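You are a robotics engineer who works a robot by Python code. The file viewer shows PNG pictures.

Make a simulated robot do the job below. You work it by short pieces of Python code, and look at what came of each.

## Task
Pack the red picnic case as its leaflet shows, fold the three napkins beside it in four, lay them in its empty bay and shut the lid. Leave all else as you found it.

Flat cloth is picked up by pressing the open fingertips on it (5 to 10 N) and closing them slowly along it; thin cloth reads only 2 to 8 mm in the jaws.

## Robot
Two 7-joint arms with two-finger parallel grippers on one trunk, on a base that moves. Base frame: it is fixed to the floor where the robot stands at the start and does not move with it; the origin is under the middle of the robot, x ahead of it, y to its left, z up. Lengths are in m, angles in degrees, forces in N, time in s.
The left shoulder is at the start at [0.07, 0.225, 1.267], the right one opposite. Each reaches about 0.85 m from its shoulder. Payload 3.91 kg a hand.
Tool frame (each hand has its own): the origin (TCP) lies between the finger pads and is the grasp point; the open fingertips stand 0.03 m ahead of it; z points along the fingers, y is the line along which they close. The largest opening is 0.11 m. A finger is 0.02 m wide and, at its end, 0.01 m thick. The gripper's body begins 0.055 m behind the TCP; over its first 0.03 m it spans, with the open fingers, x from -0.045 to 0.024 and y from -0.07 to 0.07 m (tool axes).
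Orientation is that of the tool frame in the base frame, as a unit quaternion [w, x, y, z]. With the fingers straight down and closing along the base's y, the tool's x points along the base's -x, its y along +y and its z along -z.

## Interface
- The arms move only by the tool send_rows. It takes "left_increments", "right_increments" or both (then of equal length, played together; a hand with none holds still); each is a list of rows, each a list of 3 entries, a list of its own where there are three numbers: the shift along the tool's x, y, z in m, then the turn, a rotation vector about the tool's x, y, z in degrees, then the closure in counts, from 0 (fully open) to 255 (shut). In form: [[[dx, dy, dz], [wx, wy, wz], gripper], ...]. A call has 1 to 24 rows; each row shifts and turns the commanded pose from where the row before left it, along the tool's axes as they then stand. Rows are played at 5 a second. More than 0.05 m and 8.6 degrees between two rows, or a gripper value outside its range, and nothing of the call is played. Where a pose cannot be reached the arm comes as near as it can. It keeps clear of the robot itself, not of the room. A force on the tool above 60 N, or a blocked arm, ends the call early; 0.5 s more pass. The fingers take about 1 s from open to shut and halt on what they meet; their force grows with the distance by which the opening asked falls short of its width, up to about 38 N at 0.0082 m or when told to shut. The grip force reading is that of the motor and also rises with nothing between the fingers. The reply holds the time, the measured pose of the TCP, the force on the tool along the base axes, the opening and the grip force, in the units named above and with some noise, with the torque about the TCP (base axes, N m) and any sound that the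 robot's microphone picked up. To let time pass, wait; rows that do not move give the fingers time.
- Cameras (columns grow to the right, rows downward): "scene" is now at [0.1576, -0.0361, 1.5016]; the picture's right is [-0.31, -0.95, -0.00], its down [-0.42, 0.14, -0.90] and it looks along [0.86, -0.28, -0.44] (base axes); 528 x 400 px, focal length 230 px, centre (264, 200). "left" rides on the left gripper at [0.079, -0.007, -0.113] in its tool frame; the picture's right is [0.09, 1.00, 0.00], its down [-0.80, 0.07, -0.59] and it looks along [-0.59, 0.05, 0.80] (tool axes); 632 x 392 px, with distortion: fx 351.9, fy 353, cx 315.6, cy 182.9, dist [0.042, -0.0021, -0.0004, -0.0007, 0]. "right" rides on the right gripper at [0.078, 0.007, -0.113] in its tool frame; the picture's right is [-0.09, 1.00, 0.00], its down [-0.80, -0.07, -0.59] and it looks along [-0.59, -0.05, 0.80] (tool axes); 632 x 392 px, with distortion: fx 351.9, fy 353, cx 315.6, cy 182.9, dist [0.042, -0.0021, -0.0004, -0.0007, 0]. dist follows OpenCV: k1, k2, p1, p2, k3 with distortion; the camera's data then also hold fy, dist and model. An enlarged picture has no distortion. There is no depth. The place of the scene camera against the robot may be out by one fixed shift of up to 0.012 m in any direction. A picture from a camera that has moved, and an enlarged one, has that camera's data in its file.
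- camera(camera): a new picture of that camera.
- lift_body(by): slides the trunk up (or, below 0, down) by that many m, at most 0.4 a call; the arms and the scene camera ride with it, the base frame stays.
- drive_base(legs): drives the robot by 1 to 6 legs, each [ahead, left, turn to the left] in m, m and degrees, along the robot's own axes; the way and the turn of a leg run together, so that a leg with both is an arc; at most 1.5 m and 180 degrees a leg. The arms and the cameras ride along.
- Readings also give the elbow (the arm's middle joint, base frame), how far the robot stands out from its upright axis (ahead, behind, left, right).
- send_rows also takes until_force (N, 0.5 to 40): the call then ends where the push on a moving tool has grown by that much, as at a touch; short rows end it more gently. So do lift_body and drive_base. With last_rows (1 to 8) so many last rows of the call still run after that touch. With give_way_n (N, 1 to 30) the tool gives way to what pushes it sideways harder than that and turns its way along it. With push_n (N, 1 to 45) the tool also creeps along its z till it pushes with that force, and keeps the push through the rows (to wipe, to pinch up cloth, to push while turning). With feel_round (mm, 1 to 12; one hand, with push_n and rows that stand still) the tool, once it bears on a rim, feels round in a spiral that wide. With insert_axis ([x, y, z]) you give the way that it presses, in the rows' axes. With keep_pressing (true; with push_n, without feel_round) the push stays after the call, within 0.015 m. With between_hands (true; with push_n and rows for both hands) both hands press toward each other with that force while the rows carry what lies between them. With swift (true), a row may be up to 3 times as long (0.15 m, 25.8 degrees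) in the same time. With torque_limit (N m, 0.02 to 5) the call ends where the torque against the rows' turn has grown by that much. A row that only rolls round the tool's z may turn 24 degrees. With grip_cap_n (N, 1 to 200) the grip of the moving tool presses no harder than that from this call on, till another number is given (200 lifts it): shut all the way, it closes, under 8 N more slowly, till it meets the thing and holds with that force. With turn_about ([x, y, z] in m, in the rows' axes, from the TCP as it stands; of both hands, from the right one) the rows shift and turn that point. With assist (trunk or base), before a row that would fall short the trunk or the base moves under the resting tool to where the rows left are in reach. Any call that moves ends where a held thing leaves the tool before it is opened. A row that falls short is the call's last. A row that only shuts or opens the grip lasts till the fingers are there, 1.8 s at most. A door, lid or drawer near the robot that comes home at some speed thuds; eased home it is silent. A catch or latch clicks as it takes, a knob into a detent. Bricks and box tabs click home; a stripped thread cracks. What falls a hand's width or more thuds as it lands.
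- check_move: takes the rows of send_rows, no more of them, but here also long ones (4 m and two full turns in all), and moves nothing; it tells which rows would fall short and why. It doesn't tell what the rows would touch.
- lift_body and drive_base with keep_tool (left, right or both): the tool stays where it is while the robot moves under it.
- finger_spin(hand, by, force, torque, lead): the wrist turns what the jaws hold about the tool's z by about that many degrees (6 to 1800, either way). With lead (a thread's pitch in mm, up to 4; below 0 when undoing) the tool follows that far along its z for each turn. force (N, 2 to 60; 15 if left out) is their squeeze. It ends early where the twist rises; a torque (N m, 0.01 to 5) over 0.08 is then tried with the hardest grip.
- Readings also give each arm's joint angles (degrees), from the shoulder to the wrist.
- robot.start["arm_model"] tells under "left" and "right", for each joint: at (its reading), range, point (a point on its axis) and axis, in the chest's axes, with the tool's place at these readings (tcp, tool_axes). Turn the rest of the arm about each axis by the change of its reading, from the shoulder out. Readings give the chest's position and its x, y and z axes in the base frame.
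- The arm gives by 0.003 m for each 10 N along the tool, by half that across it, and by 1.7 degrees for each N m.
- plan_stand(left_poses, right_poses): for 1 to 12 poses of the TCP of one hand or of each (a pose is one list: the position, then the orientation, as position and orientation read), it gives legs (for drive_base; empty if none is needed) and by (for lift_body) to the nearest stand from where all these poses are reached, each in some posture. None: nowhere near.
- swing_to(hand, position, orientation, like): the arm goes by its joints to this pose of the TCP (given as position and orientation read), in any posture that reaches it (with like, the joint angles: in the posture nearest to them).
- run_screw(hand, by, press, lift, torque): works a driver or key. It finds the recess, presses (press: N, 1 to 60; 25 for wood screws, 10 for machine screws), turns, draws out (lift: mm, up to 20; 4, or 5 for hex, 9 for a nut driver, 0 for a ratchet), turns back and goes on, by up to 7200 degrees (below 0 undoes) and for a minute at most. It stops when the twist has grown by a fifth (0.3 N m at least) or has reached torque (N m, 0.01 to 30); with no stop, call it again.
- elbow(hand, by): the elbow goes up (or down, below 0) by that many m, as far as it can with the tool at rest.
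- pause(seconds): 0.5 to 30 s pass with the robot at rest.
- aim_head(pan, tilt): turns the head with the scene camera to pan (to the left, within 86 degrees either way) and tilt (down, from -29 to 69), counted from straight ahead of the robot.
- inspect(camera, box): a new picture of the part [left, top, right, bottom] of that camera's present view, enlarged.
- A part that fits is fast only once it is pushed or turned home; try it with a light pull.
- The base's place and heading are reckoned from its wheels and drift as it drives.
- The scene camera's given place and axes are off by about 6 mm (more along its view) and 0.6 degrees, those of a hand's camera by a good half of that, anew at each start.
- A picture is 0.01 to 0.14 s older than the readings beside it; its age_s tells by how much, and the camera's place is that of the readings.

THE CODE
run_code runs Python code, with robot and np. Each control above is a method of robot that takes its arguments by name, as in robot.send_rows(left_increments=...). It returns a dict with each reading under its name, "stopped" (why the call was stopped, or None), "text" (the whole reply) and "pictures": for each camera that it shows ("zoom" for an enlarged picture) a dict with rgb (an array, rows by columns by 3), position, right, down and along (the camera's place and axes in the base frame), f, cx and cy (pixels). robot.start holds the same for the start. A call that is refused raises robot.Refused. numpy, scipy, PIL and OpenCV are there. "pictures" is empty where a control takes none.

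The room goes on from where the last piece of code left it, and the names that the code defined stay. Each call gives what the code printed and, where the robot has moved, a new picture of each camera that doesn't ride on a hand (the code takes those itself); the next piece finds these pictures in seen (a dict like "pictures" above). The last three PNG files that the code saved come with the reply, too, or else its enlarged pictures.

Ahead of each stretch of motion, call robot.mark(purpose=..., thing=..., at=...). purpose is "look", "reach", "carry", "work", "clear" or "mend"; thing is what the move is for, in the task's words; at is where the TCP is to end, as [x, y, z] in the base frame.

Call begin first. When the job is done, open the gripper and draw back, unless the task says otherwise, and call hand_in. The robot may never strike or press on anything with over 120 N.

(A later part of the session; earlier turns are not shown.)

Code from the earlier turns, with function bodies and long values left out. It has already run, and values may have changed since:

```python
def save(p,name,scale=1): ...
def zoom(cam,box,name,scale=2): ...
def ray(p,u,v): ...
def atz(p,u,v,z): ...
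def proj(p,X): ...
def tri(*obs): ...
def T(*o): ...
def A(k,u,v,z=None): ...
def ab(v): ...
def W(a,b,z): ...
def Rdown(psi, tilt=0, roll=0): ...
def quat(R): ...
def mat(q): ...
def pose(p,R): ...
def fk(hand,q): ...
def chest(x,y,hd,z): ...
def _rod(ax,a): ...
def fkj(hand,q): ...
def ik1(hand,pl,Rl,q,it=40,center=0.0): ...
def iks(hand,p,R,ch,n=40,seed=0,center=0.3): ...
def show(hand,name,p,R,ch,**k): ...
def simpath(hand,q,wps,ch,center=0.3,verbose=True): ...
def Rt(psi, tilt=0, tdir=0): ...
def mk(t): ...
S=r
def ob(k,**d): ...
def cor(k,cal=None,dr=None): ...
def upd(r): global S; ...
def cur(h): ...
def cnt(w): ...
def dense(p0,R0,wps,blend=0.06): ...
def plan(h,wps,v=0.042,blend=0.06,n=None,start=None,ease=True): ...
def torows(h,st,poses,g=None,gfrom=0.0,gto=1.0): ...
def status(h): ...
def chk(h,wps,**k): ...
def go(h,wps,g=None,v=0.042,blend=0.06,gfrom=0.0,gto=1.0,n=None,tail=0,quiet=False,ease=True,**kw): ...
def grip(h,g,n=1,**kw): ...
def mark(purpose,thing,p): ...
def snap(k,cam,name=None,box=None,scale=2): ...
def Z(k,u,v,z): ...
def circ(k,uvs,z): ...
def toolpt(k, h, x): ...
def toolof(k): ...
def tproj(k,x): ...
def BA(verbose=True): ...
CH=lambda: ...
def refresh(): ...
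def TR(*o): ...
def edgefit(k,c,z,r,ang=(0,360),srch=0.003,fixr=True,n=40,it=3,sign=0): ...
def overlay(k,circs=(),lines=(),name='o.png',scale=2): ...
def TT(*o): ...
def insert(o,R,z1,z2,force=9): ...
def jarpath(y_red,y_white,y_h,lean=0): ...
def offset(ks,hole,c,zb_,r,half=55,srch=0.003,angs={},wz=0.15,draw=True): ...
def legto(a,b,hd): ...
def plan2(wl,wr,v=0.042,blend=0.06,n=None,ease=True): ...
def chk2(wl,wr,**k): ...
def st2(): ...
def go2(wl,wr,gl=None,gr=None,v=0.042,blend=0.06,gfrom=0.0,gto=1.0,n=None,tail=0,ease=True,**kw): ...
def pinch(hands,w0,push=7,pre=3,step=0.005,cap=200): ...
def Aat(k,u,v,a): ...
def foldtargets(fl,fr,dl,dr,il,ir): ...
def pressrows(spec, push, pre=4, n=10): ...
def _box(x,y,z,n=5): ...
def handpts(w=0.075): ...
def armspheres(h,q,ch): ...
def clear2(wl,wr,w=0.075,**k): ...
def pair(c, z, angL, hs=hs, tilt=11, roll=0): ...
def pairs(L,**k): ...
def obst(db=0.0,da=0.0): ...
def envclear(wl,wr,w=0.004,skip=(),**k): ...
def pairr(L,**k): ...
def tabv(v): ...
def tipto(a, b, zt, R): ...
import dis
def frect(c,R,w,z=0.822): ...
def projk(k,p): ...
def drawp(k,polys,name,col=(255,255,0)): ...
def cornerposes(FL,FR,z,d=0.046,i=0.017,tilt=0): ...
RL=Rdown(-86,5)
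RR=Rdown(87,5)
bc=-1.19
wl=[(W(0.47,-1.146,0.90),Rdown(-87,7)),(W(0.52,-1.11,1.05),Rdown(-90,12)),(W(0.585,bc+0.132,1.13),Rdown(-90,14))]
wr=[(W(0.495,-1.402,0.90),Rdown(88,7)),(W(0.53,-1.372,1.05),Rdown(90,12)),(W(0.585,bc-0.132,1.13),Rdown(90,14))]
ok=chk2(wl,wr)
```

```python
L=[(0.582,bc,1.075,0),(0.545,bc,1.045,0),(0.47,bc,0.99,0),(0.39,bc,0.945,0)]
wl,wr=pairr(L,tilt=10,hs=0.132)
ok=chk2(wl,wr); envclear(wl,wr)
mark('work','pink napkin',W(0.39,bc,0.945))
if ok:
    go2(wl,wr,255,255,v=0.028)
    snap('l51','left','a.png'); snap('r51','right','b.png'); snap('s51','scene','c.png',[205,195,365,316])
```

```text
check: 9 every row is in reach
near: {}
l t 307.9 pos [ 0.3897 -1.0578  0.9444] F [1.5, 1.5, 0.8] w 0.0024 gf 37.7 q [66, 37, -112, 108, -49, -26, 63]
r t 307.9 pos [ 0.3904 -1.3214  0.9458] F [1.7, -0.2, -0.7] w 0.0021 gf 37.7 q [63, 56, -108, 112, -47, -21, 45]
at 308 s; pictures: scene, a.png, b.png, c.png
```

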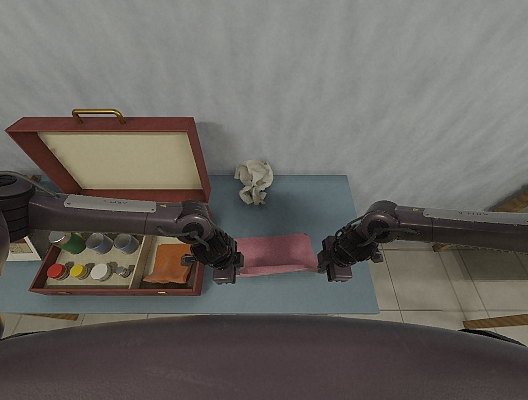

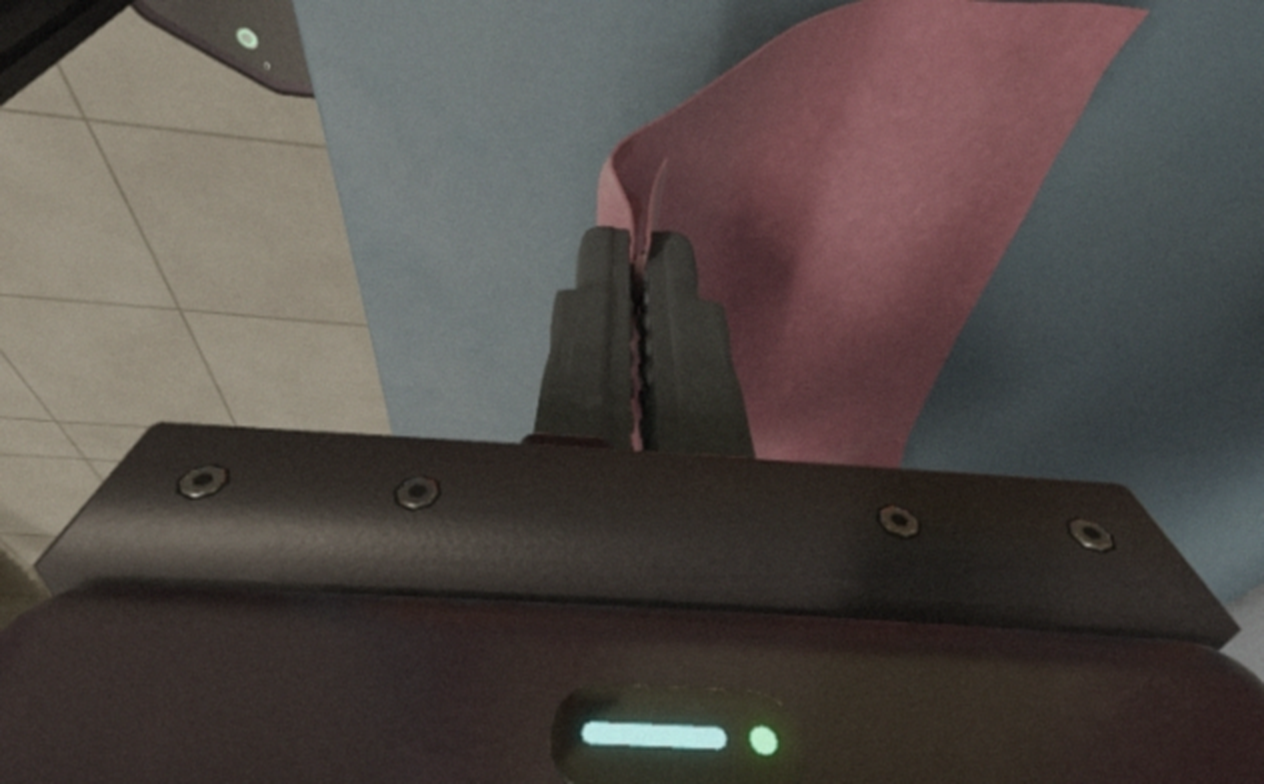

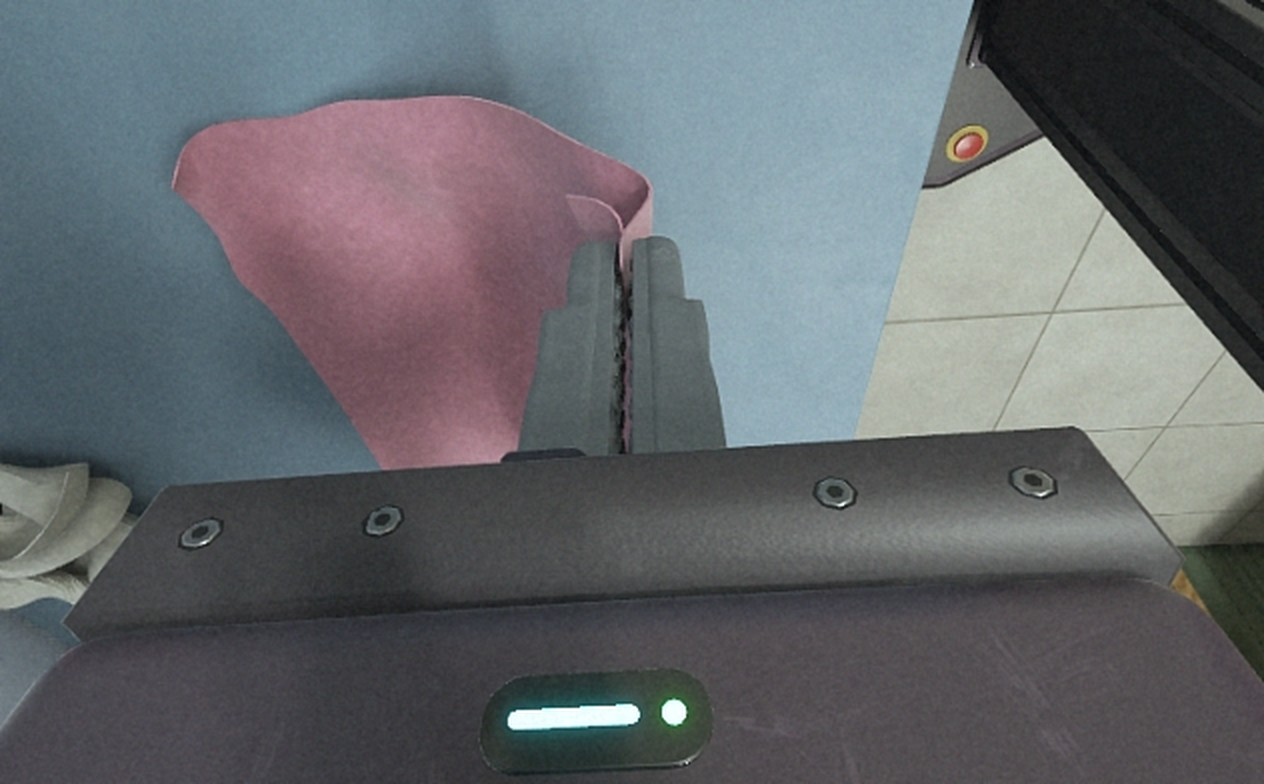

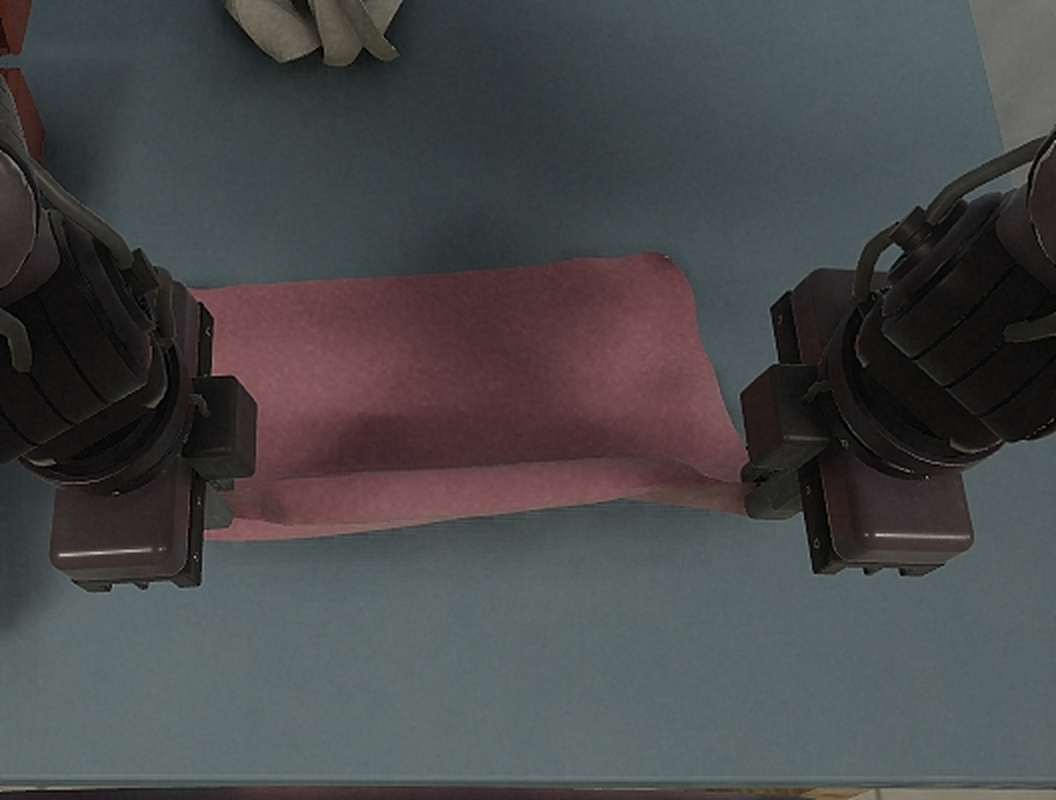

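```python
snap('r51a','right','a.png',[60,30,200,117]); snap('s51a','scene','b.png',[290,220,330,250])
print('FL',Z('l51',1148,12,0.821),[Z('l51',*uv,0.821)[:2] for uv in [(1000,2),(1000,262),(905,460)]])
print('FR',TR(('r51',174,187),('s51',668,257)),Z('r51',174,187,0.821),[Z('r51',*uv,0.821)[:2] for uv in [(210,128),(340,103),(460,97),(240,285),(380,465)]])
```

```text
FL [ 0.5351 -1.031   0.821 ] [array([ 0.4917, -1.0314]), array([ 0.5364, -1.1219]), array([ 0.5483, -1.2515])]
FR (array([ 0.5421, -1.3031,  0.8334]), [0.0004, 0.0004]) [ 0.5518 -1.2962  0.821 ] [array([ 0.528 , -1.3166]), array([ 0.4822, -1.3215]), array([ 0.4429, -1.3202]), array([ 0.5508, -1.2512]), array([ 0.5374, -1.1262])]
at 308 s; pictures: a.png, b.png
```

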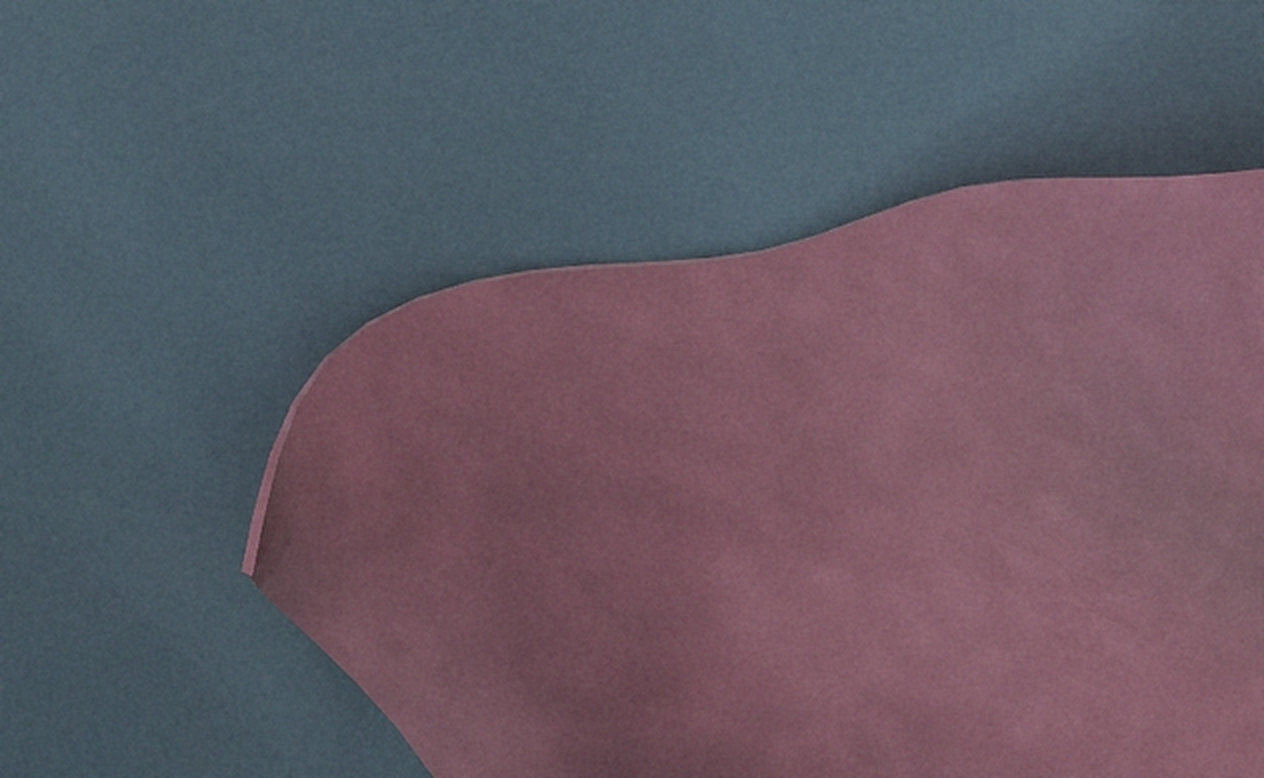

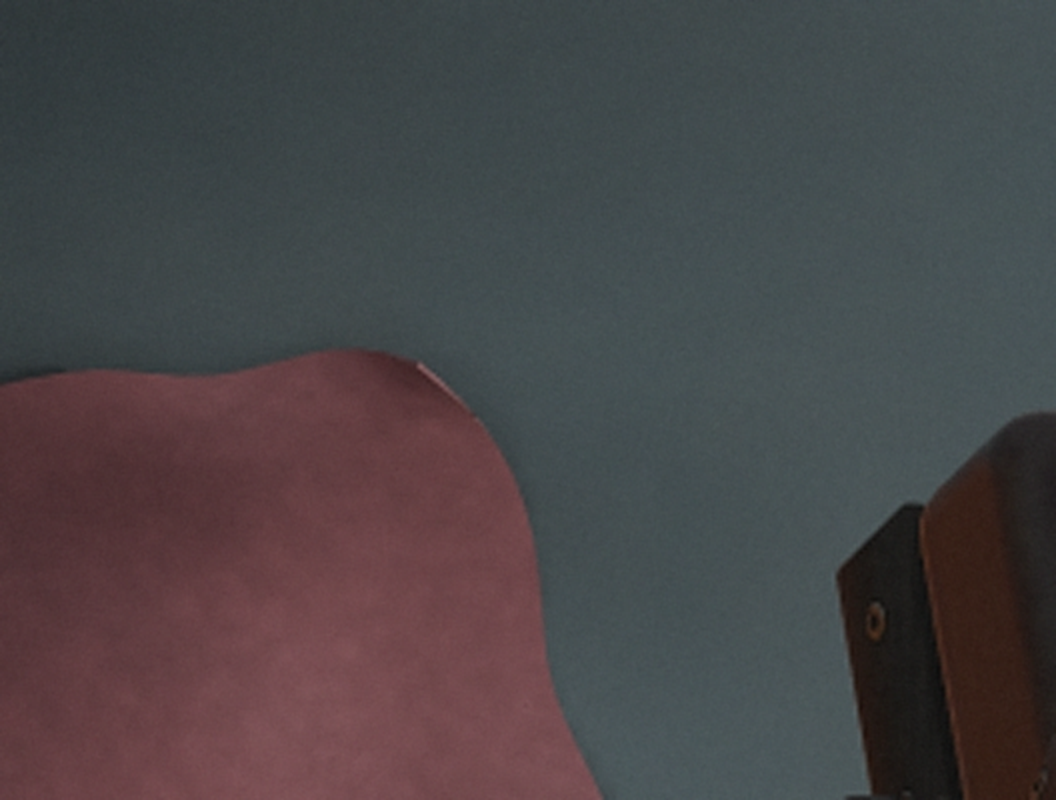

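```python
fl=np.array([0.535,-1.031]); fr=np.array([0.553,-1.319])
tl,tr,n_,an=foldtargets(fl,fr,0.049,0.049,0.018,0.018); print(tl,tr,n_,an,np.linalg.norm(tl-tr))
def foldpath(tl,tr,n_,an,steps,tilt=5):
    RL=Rdown(-90+an,tilt); RR=Rdown(90+an,tilt)
    return [(tipto(*(tl+d*n_),z-0.03,RL),RL) for d,z in steps],[(tipto(*(tr+d*n_),z-0.03,RR),RR) for d,z in steps]
wl,wr=foldpath(tl,tr,n_,an,[(-0.045,0.94),(0.0,0.905),(0.006,0.88),(0.0,0.861)])
ok=chk2(wl,wr); envclear(wl,wr)
mark('work','pink napkin',W(*((tl+tr)/2),0.86))
if ok:
    go2(wl,wr,255,255,v=0.022)
    snap('l52','left','a.png'); snap('r52','right','b.png'); snap('s52','scene','c.png',[205,195,365,316])
```

```text
[ 0.4872 -1.052 ] [ 0.503  -1.3041] [0.9981 0.0624] 3.5763343749973537 0.25256195175386503
check: 6 every row is in reach
near: {('left', 'table'): (0.0111, 5), ('right', 'table'): (0.0111, 5)}
l t 311.1 pos [ 0.4875 -1.0487  0.8613] F [0.2, -0.1, 2.9] w 0.0024 gf 38.1 q [61, 23, -111, 76, -48, -16, 54]
r t 311.1 pos [ 0.5025 -1.3069  0.8617] F [-0.2, 0.8, 1.2] w 0.0021 gf 38.2 q [60, 32, -108, 75, -47, -12, 36]
at 311 s; pictures: scene, a.png, b.png, c.png
```

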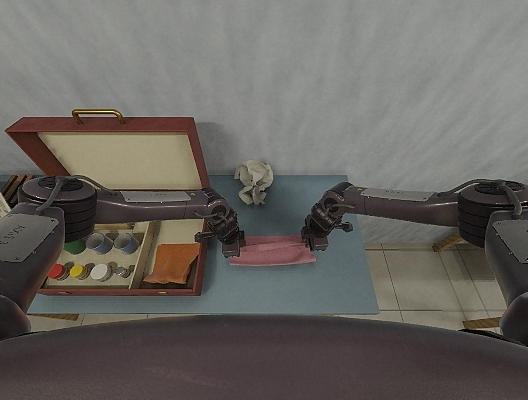

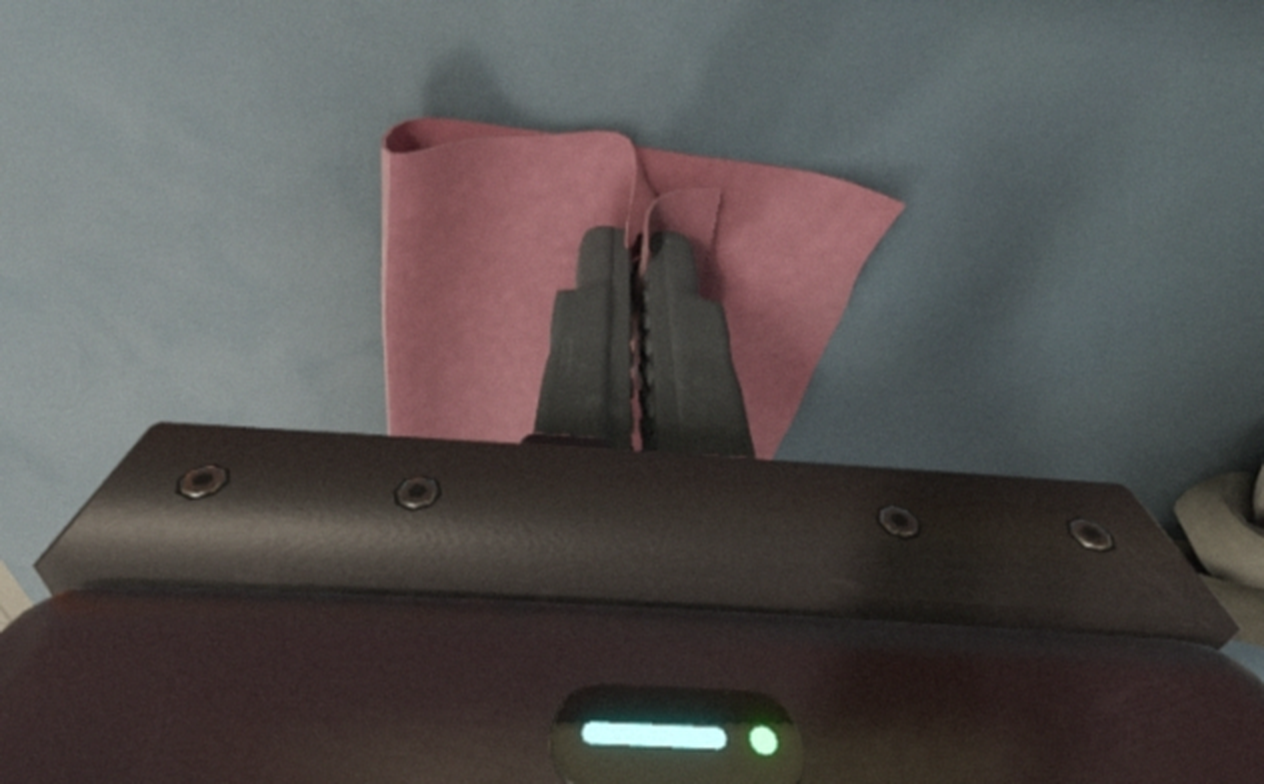

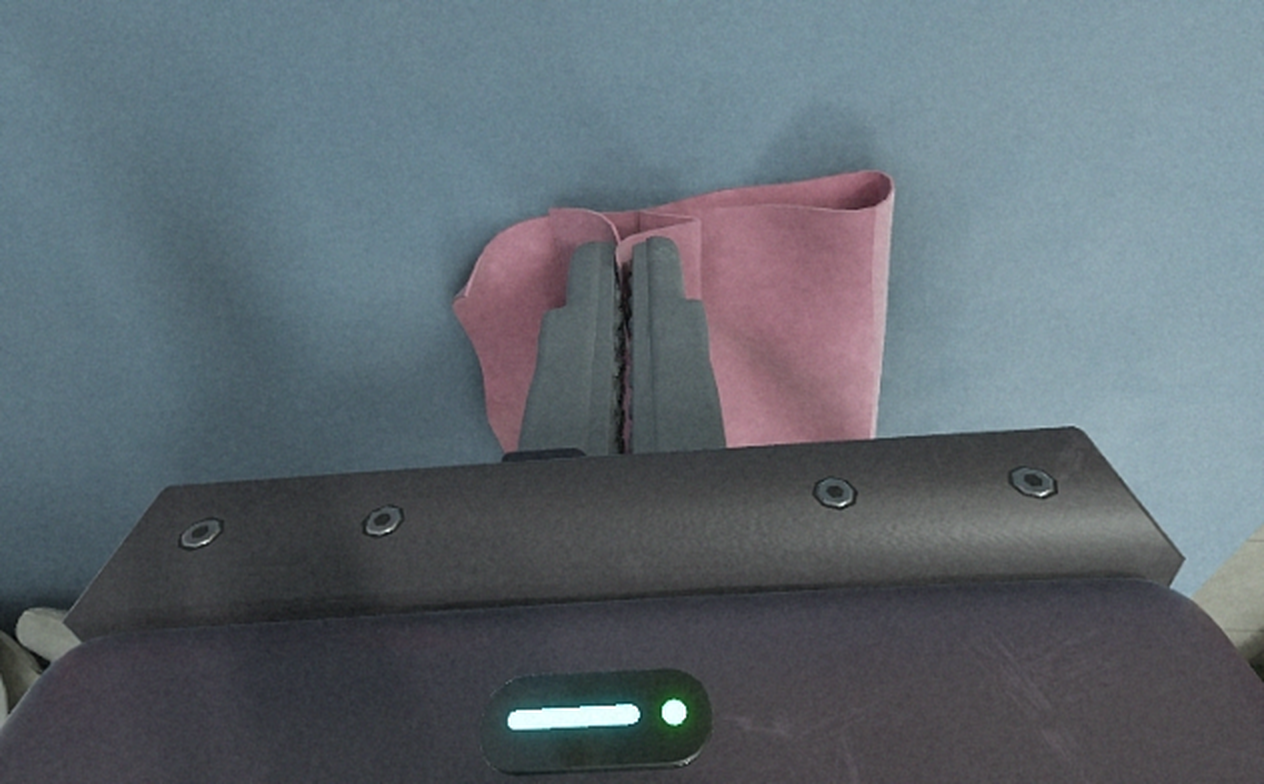

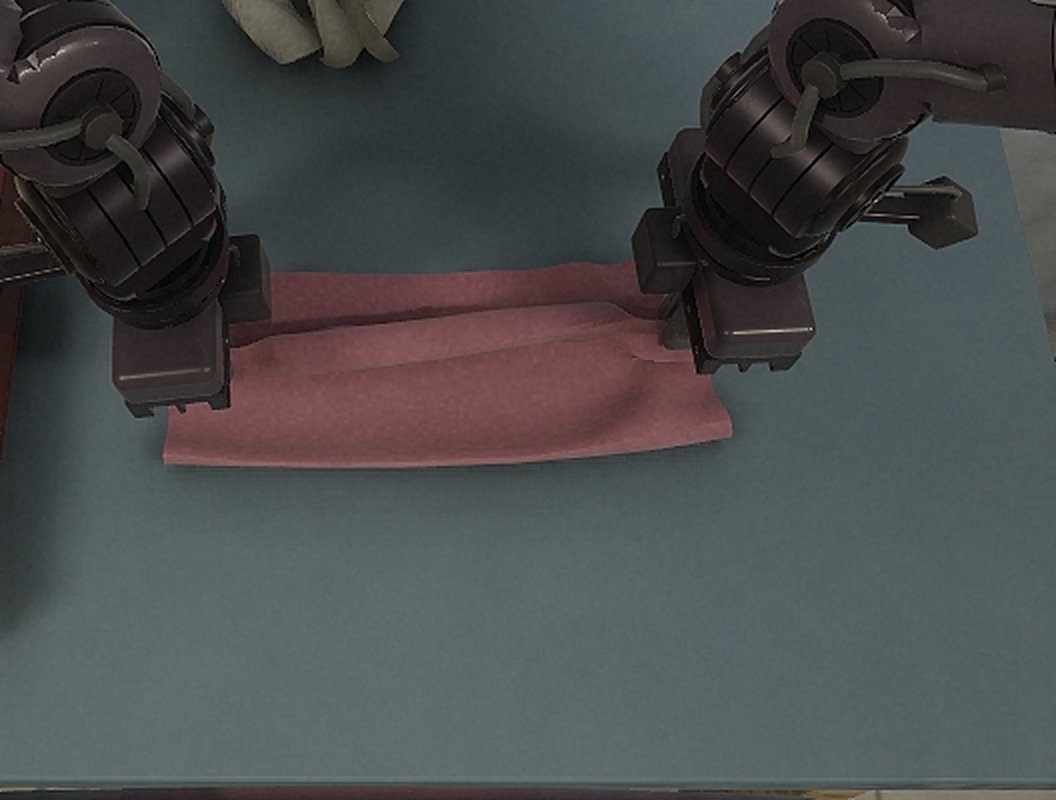

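```python
print('L corner',Z('l52',905,205,0.822),'edge',Z('l52',830,330,0.822),'flap',Z('l52',720,190,0.826),'crease',Z('l52',383,150,0.828))
print('R corner',Z('r52',455,300,0.833),'edge',Z('r52',490,410,0.822),'flap',Z('r52',552,210,0.83),'crease',Z('r52',893,185,0.828),'pleat',Z('r52',700,220,0.83),Z('r52',640,212,0.825))
print([Z('s52',*uv,0.822)[:2] for uv in [(280,272),(450,272),(580,263)]],[Z('s52',*uv,0.83)[:2] for uv in [(165,462),(450,465),(731,435)]])
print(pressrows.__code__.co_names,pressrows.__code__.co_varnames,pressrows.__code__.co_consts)
```

```text
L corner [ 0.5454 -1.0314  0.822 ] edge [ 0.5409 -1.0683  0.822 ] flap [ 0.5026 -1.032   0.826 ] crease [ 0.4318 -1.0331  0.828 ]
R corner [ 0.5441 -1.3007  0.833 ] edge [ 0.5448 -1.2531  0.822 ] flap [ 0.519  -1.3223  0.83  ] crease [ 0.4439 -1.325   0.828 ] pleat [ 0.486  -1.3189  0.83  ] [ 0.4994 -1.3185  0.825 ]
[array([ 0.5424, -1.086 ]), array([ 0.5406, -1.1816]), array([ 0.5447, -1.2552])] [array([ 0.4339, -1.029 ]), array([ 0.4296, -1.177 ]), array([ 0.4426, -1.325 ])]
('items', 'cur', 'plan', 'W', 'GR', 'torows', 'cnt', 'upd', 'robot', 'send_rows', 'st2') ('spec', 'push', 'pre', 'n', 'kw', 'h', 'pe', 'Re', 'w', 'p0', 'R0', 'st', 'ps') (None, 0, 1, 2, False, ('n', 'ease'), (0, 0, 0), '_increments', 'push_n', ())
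at 311 s; pictures: none, as the robot has not moved
```

```python
RL=Rdown(-90+2,5); RR=Rdown(90+2,5)
mark('work','pink napkin',W(0.51,-1.178,0.855))
wl=[(W(0.497,-1.0485,0.865),RL),(W(0.500,-1.0485,0.858),RL)]; wr=[(W(0.522,-1.3055,0.866),RR),(W(0.529,-1.3055,0.858),RR)]
go2(wl,wr,255,255,n=4)
snap('l53','left','a.png'); snap('r53','right','b.png')
```

```text
l t 312.2 pos [ 0.5005 -1.0487  0.8583] F [-0.3, 0.7, 1.9] w 0.0024 gf 38.0 q [62, 21, -112, 72, -47, -13, 53]
r t 312.2 pos [ 0.5291 -1.3059  0.8572] F [1.3, 0.1, 0.7] w 0.0021 gf 37.5 q [60, 29, -107, 67, -48, -9, 35]
at 312 s; pictures: scene, a.png, b.png
```

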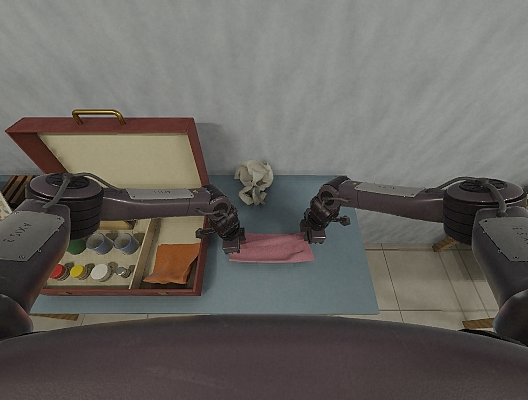

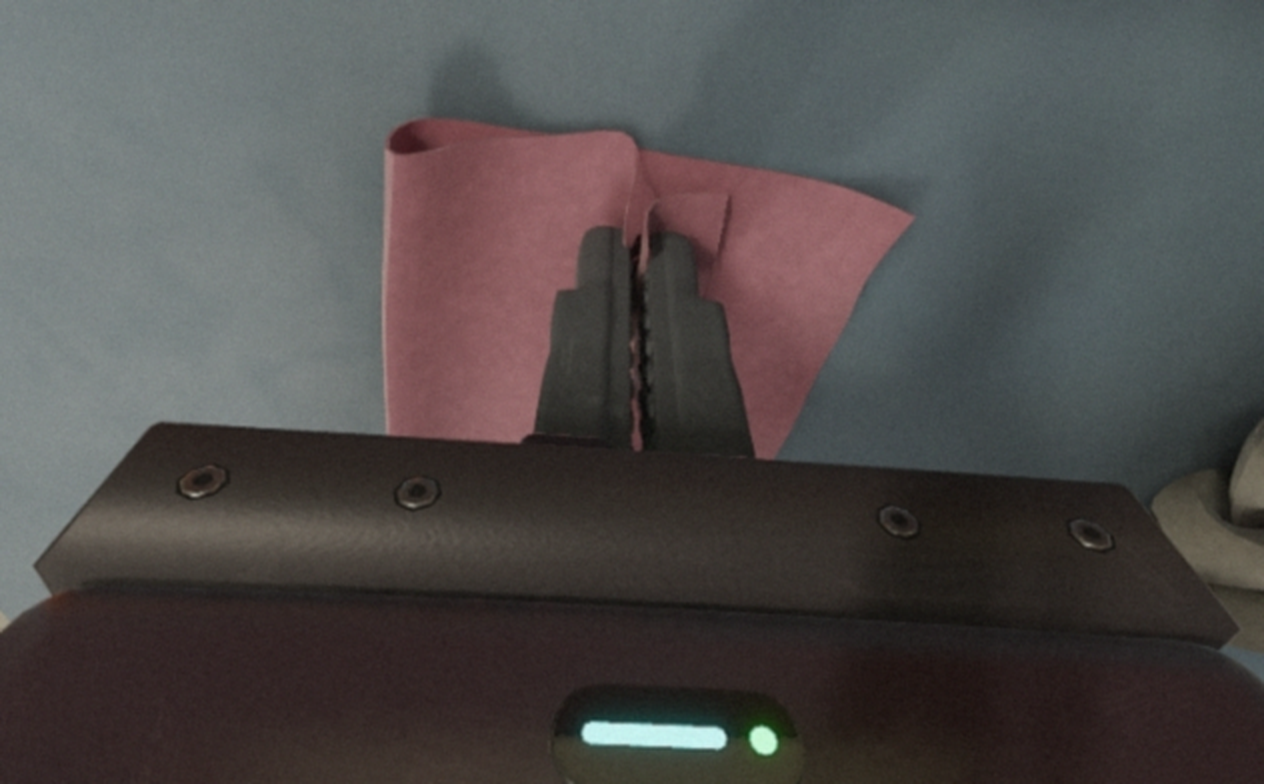

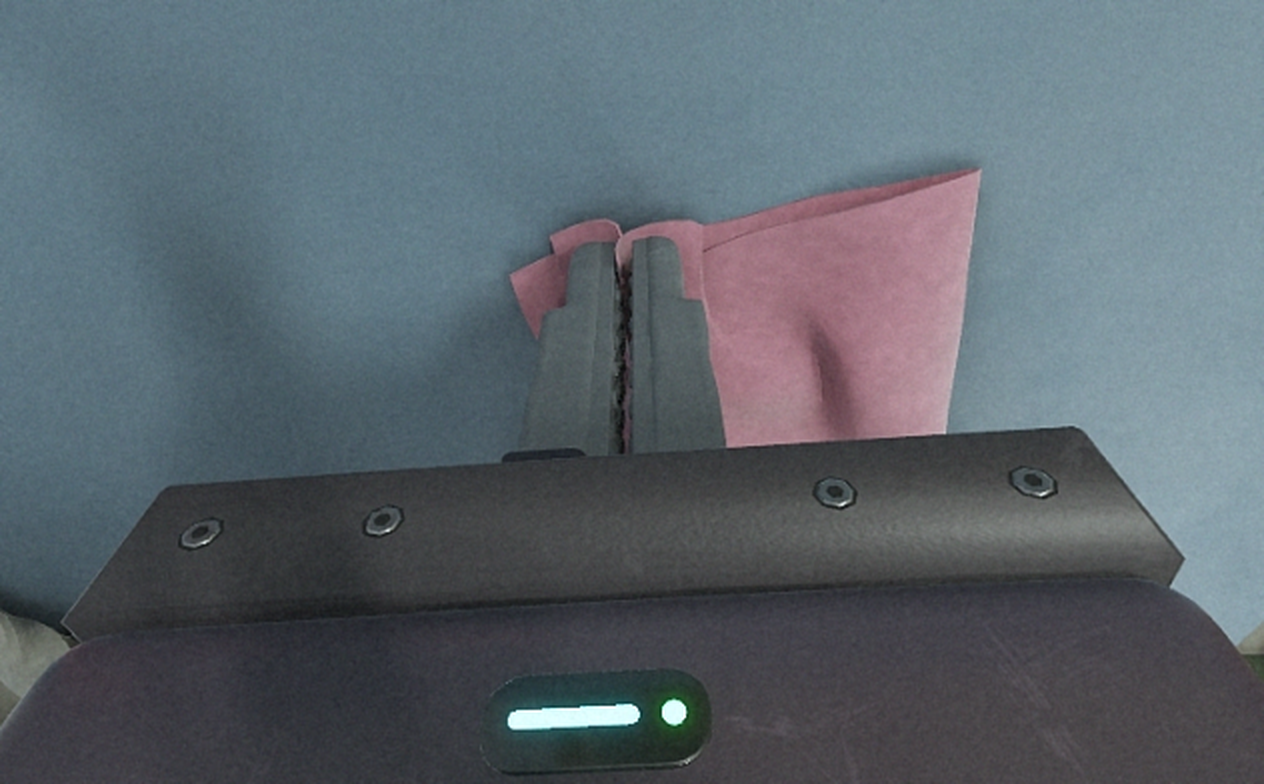

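```python
print('L corner',Z('l53',914,217,0.826),'edge',Z('l53',830,340,0.822),'flap',Z('l53',730,195,0.826),'crease',Z('l53',387,150,0.828))
print('R corner',Z('r53',511,276,0.824),'flap',Z('r53',551,237,0.826),'crease',Z('r53',980,170,0.824))
mark('work','pink napkin',W(0.496,-1.178,0.854))
pressrows({'left':((0.491,-1.0485,0.858),RL,0.098),'right':((0.501,-1.3055,0.857),RR,0.078)},6,pre=5,n=12)
snap('l54','left','a.png'); snap('r54','right','b.png'); snap('s54','scene','c.png',[205,195,365,316])
```

```text
L corner [ 0.5586 -1.0314  0.826 ] edge [ 0.5535 -1.07    0.822 ] flap [ 0.5179 -1.0315  0.826 ] crease [ 0.447  -1.0304  0.828 ]
R corner [ 0.5573 -1.3038  0.824 ] flap [ 0.546  -1.3151  0.826 ] crease [ 0.4521 -1.3249  0.824 ]
l t 316.1 pos [ 0.4906 -1.05    0.8544] F [1.3, 1.5, 0.5] w 0.0974 gf 0.1 q [61, 21, -112, 73, -46, -14, 53]
r t 316.1 pos [ 0.5015 -1.305   0.8527] F [2.1, 0.7, 3.9] w 0.078 gf 0.2 q [58, 31, -107, 73, -47, -13, 37]
at 316 s; pictures: scene, a.png, b.png, c.png
```

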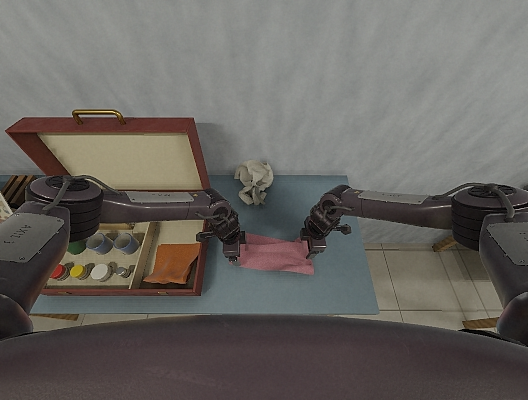

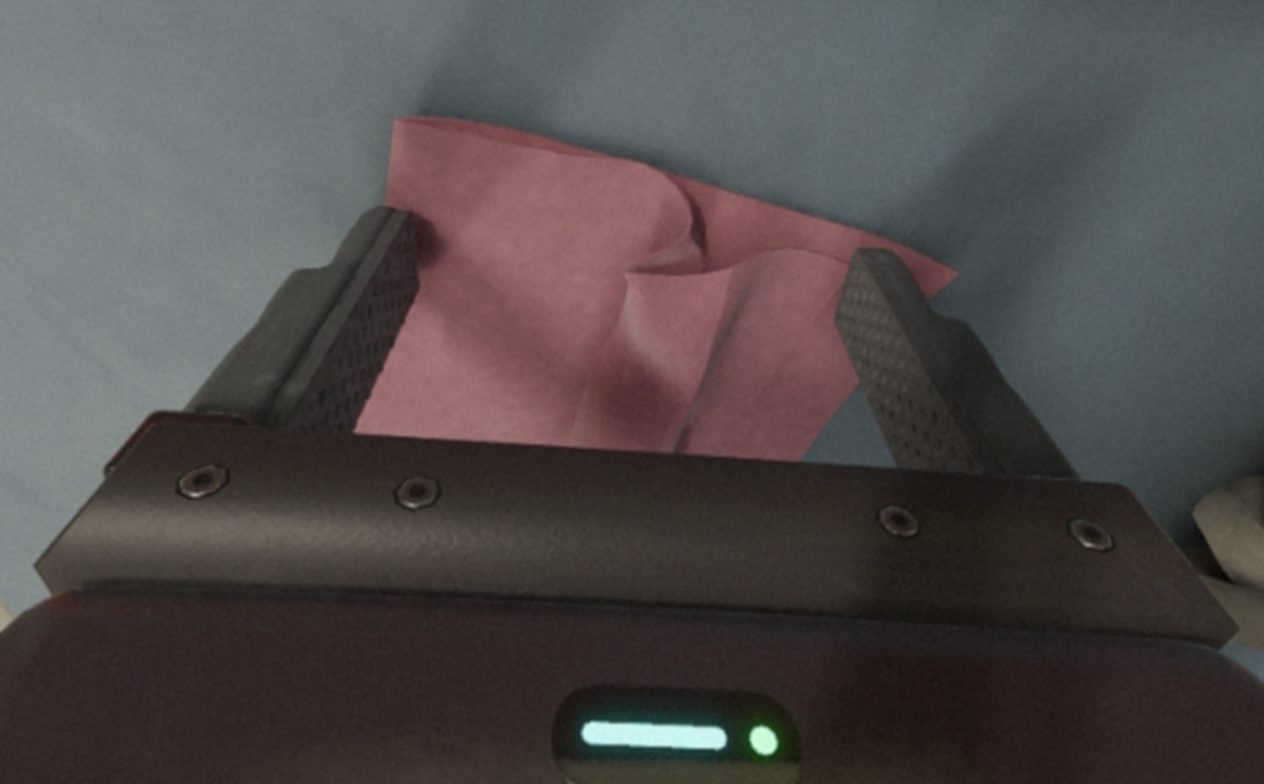

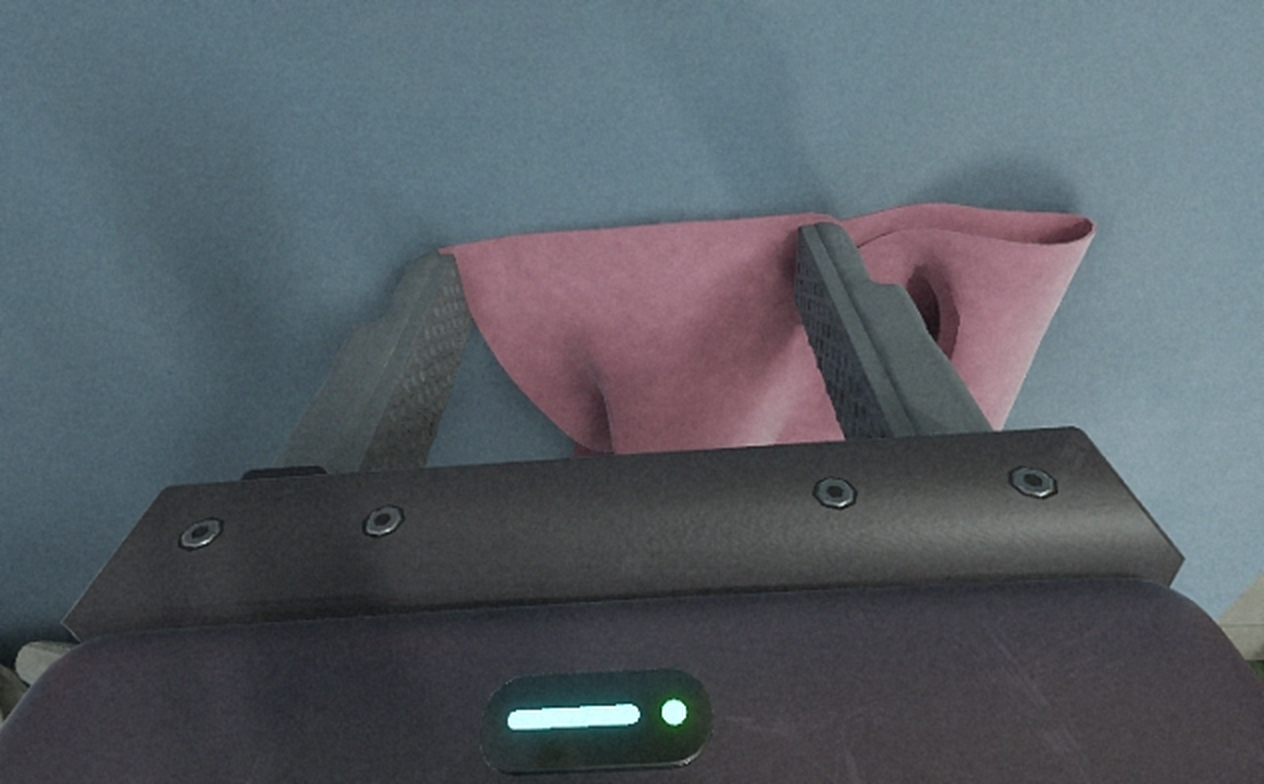

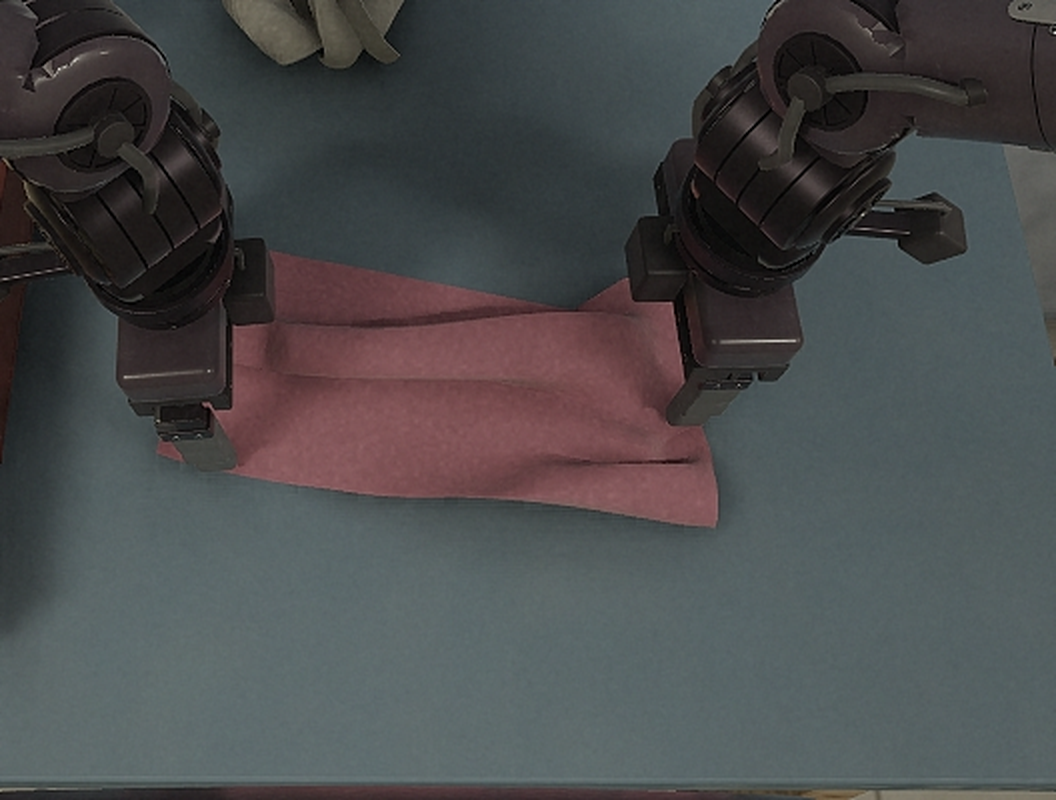

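```python
snap('s54a','scene','a.png',[222,218,322,294])
print('L lower corner',Z('l54',958,273,0.822),'crease',Z('l54',395,120,0.824),'pleat',Z('l54',628,272,0.835),Z('l54',700,240,0.83),'top',Z('l54',850,262,0.824))
print('R upper corner',Z('r54',440,251,0.822),'crease',Z('r54',1093,225,0.826),'lower far',Z('r54',575,455,0.822))
print('far lower',[Z('s54',*uv,0.822)[:2] for uv in [(275,252),(430,281),(580,308)]])
print('far upper',[Z('s54',*uv,0.83)[:2] for uv in [(275,322),(380,324),(500,313),(585,308),(627,279)]])
print('crease',[Z('s54',*uv,0.826)[:2] for uv in [(157,452),(380,496),(550,503),(716,527)]])
```

```text
L lower corner [ 0.5647 -1.0459  0.822 ] crease [ 0.4394 -1.0249  0.824 ] pleat [ 0.4879 -1.0465  0.835 ] [ 0.5024 -1.0399  0.83  ] top [ 0.5382 -1.0448  0.824 ]
R upper corner [ 0.5442 -1.3128  0.822 ] crease [ 0.4002 -1.3125  0.826 ] lower far [ 0.5208 -1.242   0.822 ]
far lower [array([ 0.5552, -1.0828]), array([ 0.5359, -1.1702]), array([ 0.5183, -1.2529])]
far upper [array([ 0.5102, -1.0843]), array([ 0.5079, -1.1417]), array([ 0.5131, -1.2077]), array([ 0.5151, -1.2546]), array([ 0.5317, -1.2794])]
crease [array([ 0.4409, -1.0236]), array([ 0.4158, -1.1404]), array([ 0.4106, -1.2279]), array([ 0.397 , -1.3118])]
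at 316 s; pictures: a.png
```

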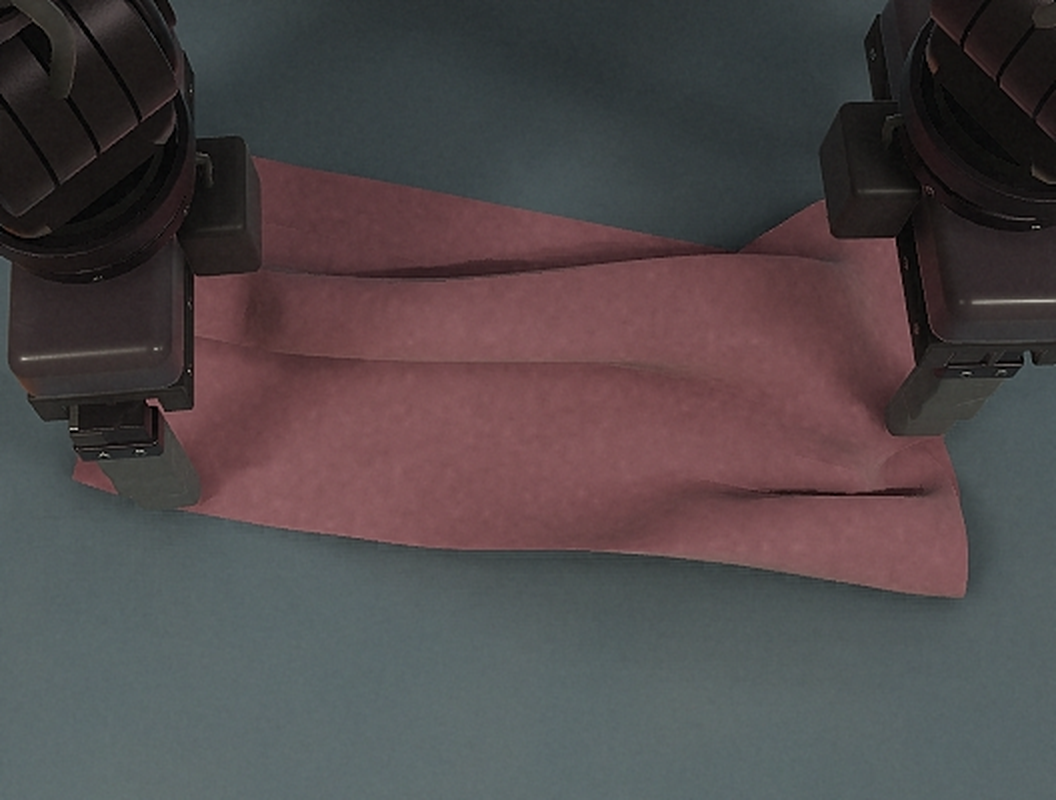

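```python
mark('mend','pink napkin',W(0.487,-1.235,0.86))
RL=Rdown(-92,5); RR=Rdown(88,5)
wl=[(W(0.492,-1.051,0.862),RL)]
wr=[(W(0.498,-1.303,0.885),RR),(W(0.487,-1.24,0.895),RR)]
go2(wl,wr,cnt(0.085),cnt(0.08),n=5)
snap('l55','left','a.png'); snap('r55','right','b.png'); snap('s55','scene','c.png',[222,218,322,294])
```

```text
l t 318.0 pos [ 0.4925 -1.0504  0.8615] F [0.4, 1.2, -0.4] w 0.0844 gf 0.0 q [62, 22, -113, 74, -47, -13, 50]
r t 318.0 pos [ 0.487  -1.2397  0.8944] F [1.6, -1.0, 0.4] w 0.0781 gf 0.0 q [59, 28, -102, 81, -55, -20, 50]
at 318 s; pictures: scene, a.png, b.png, c.png
```

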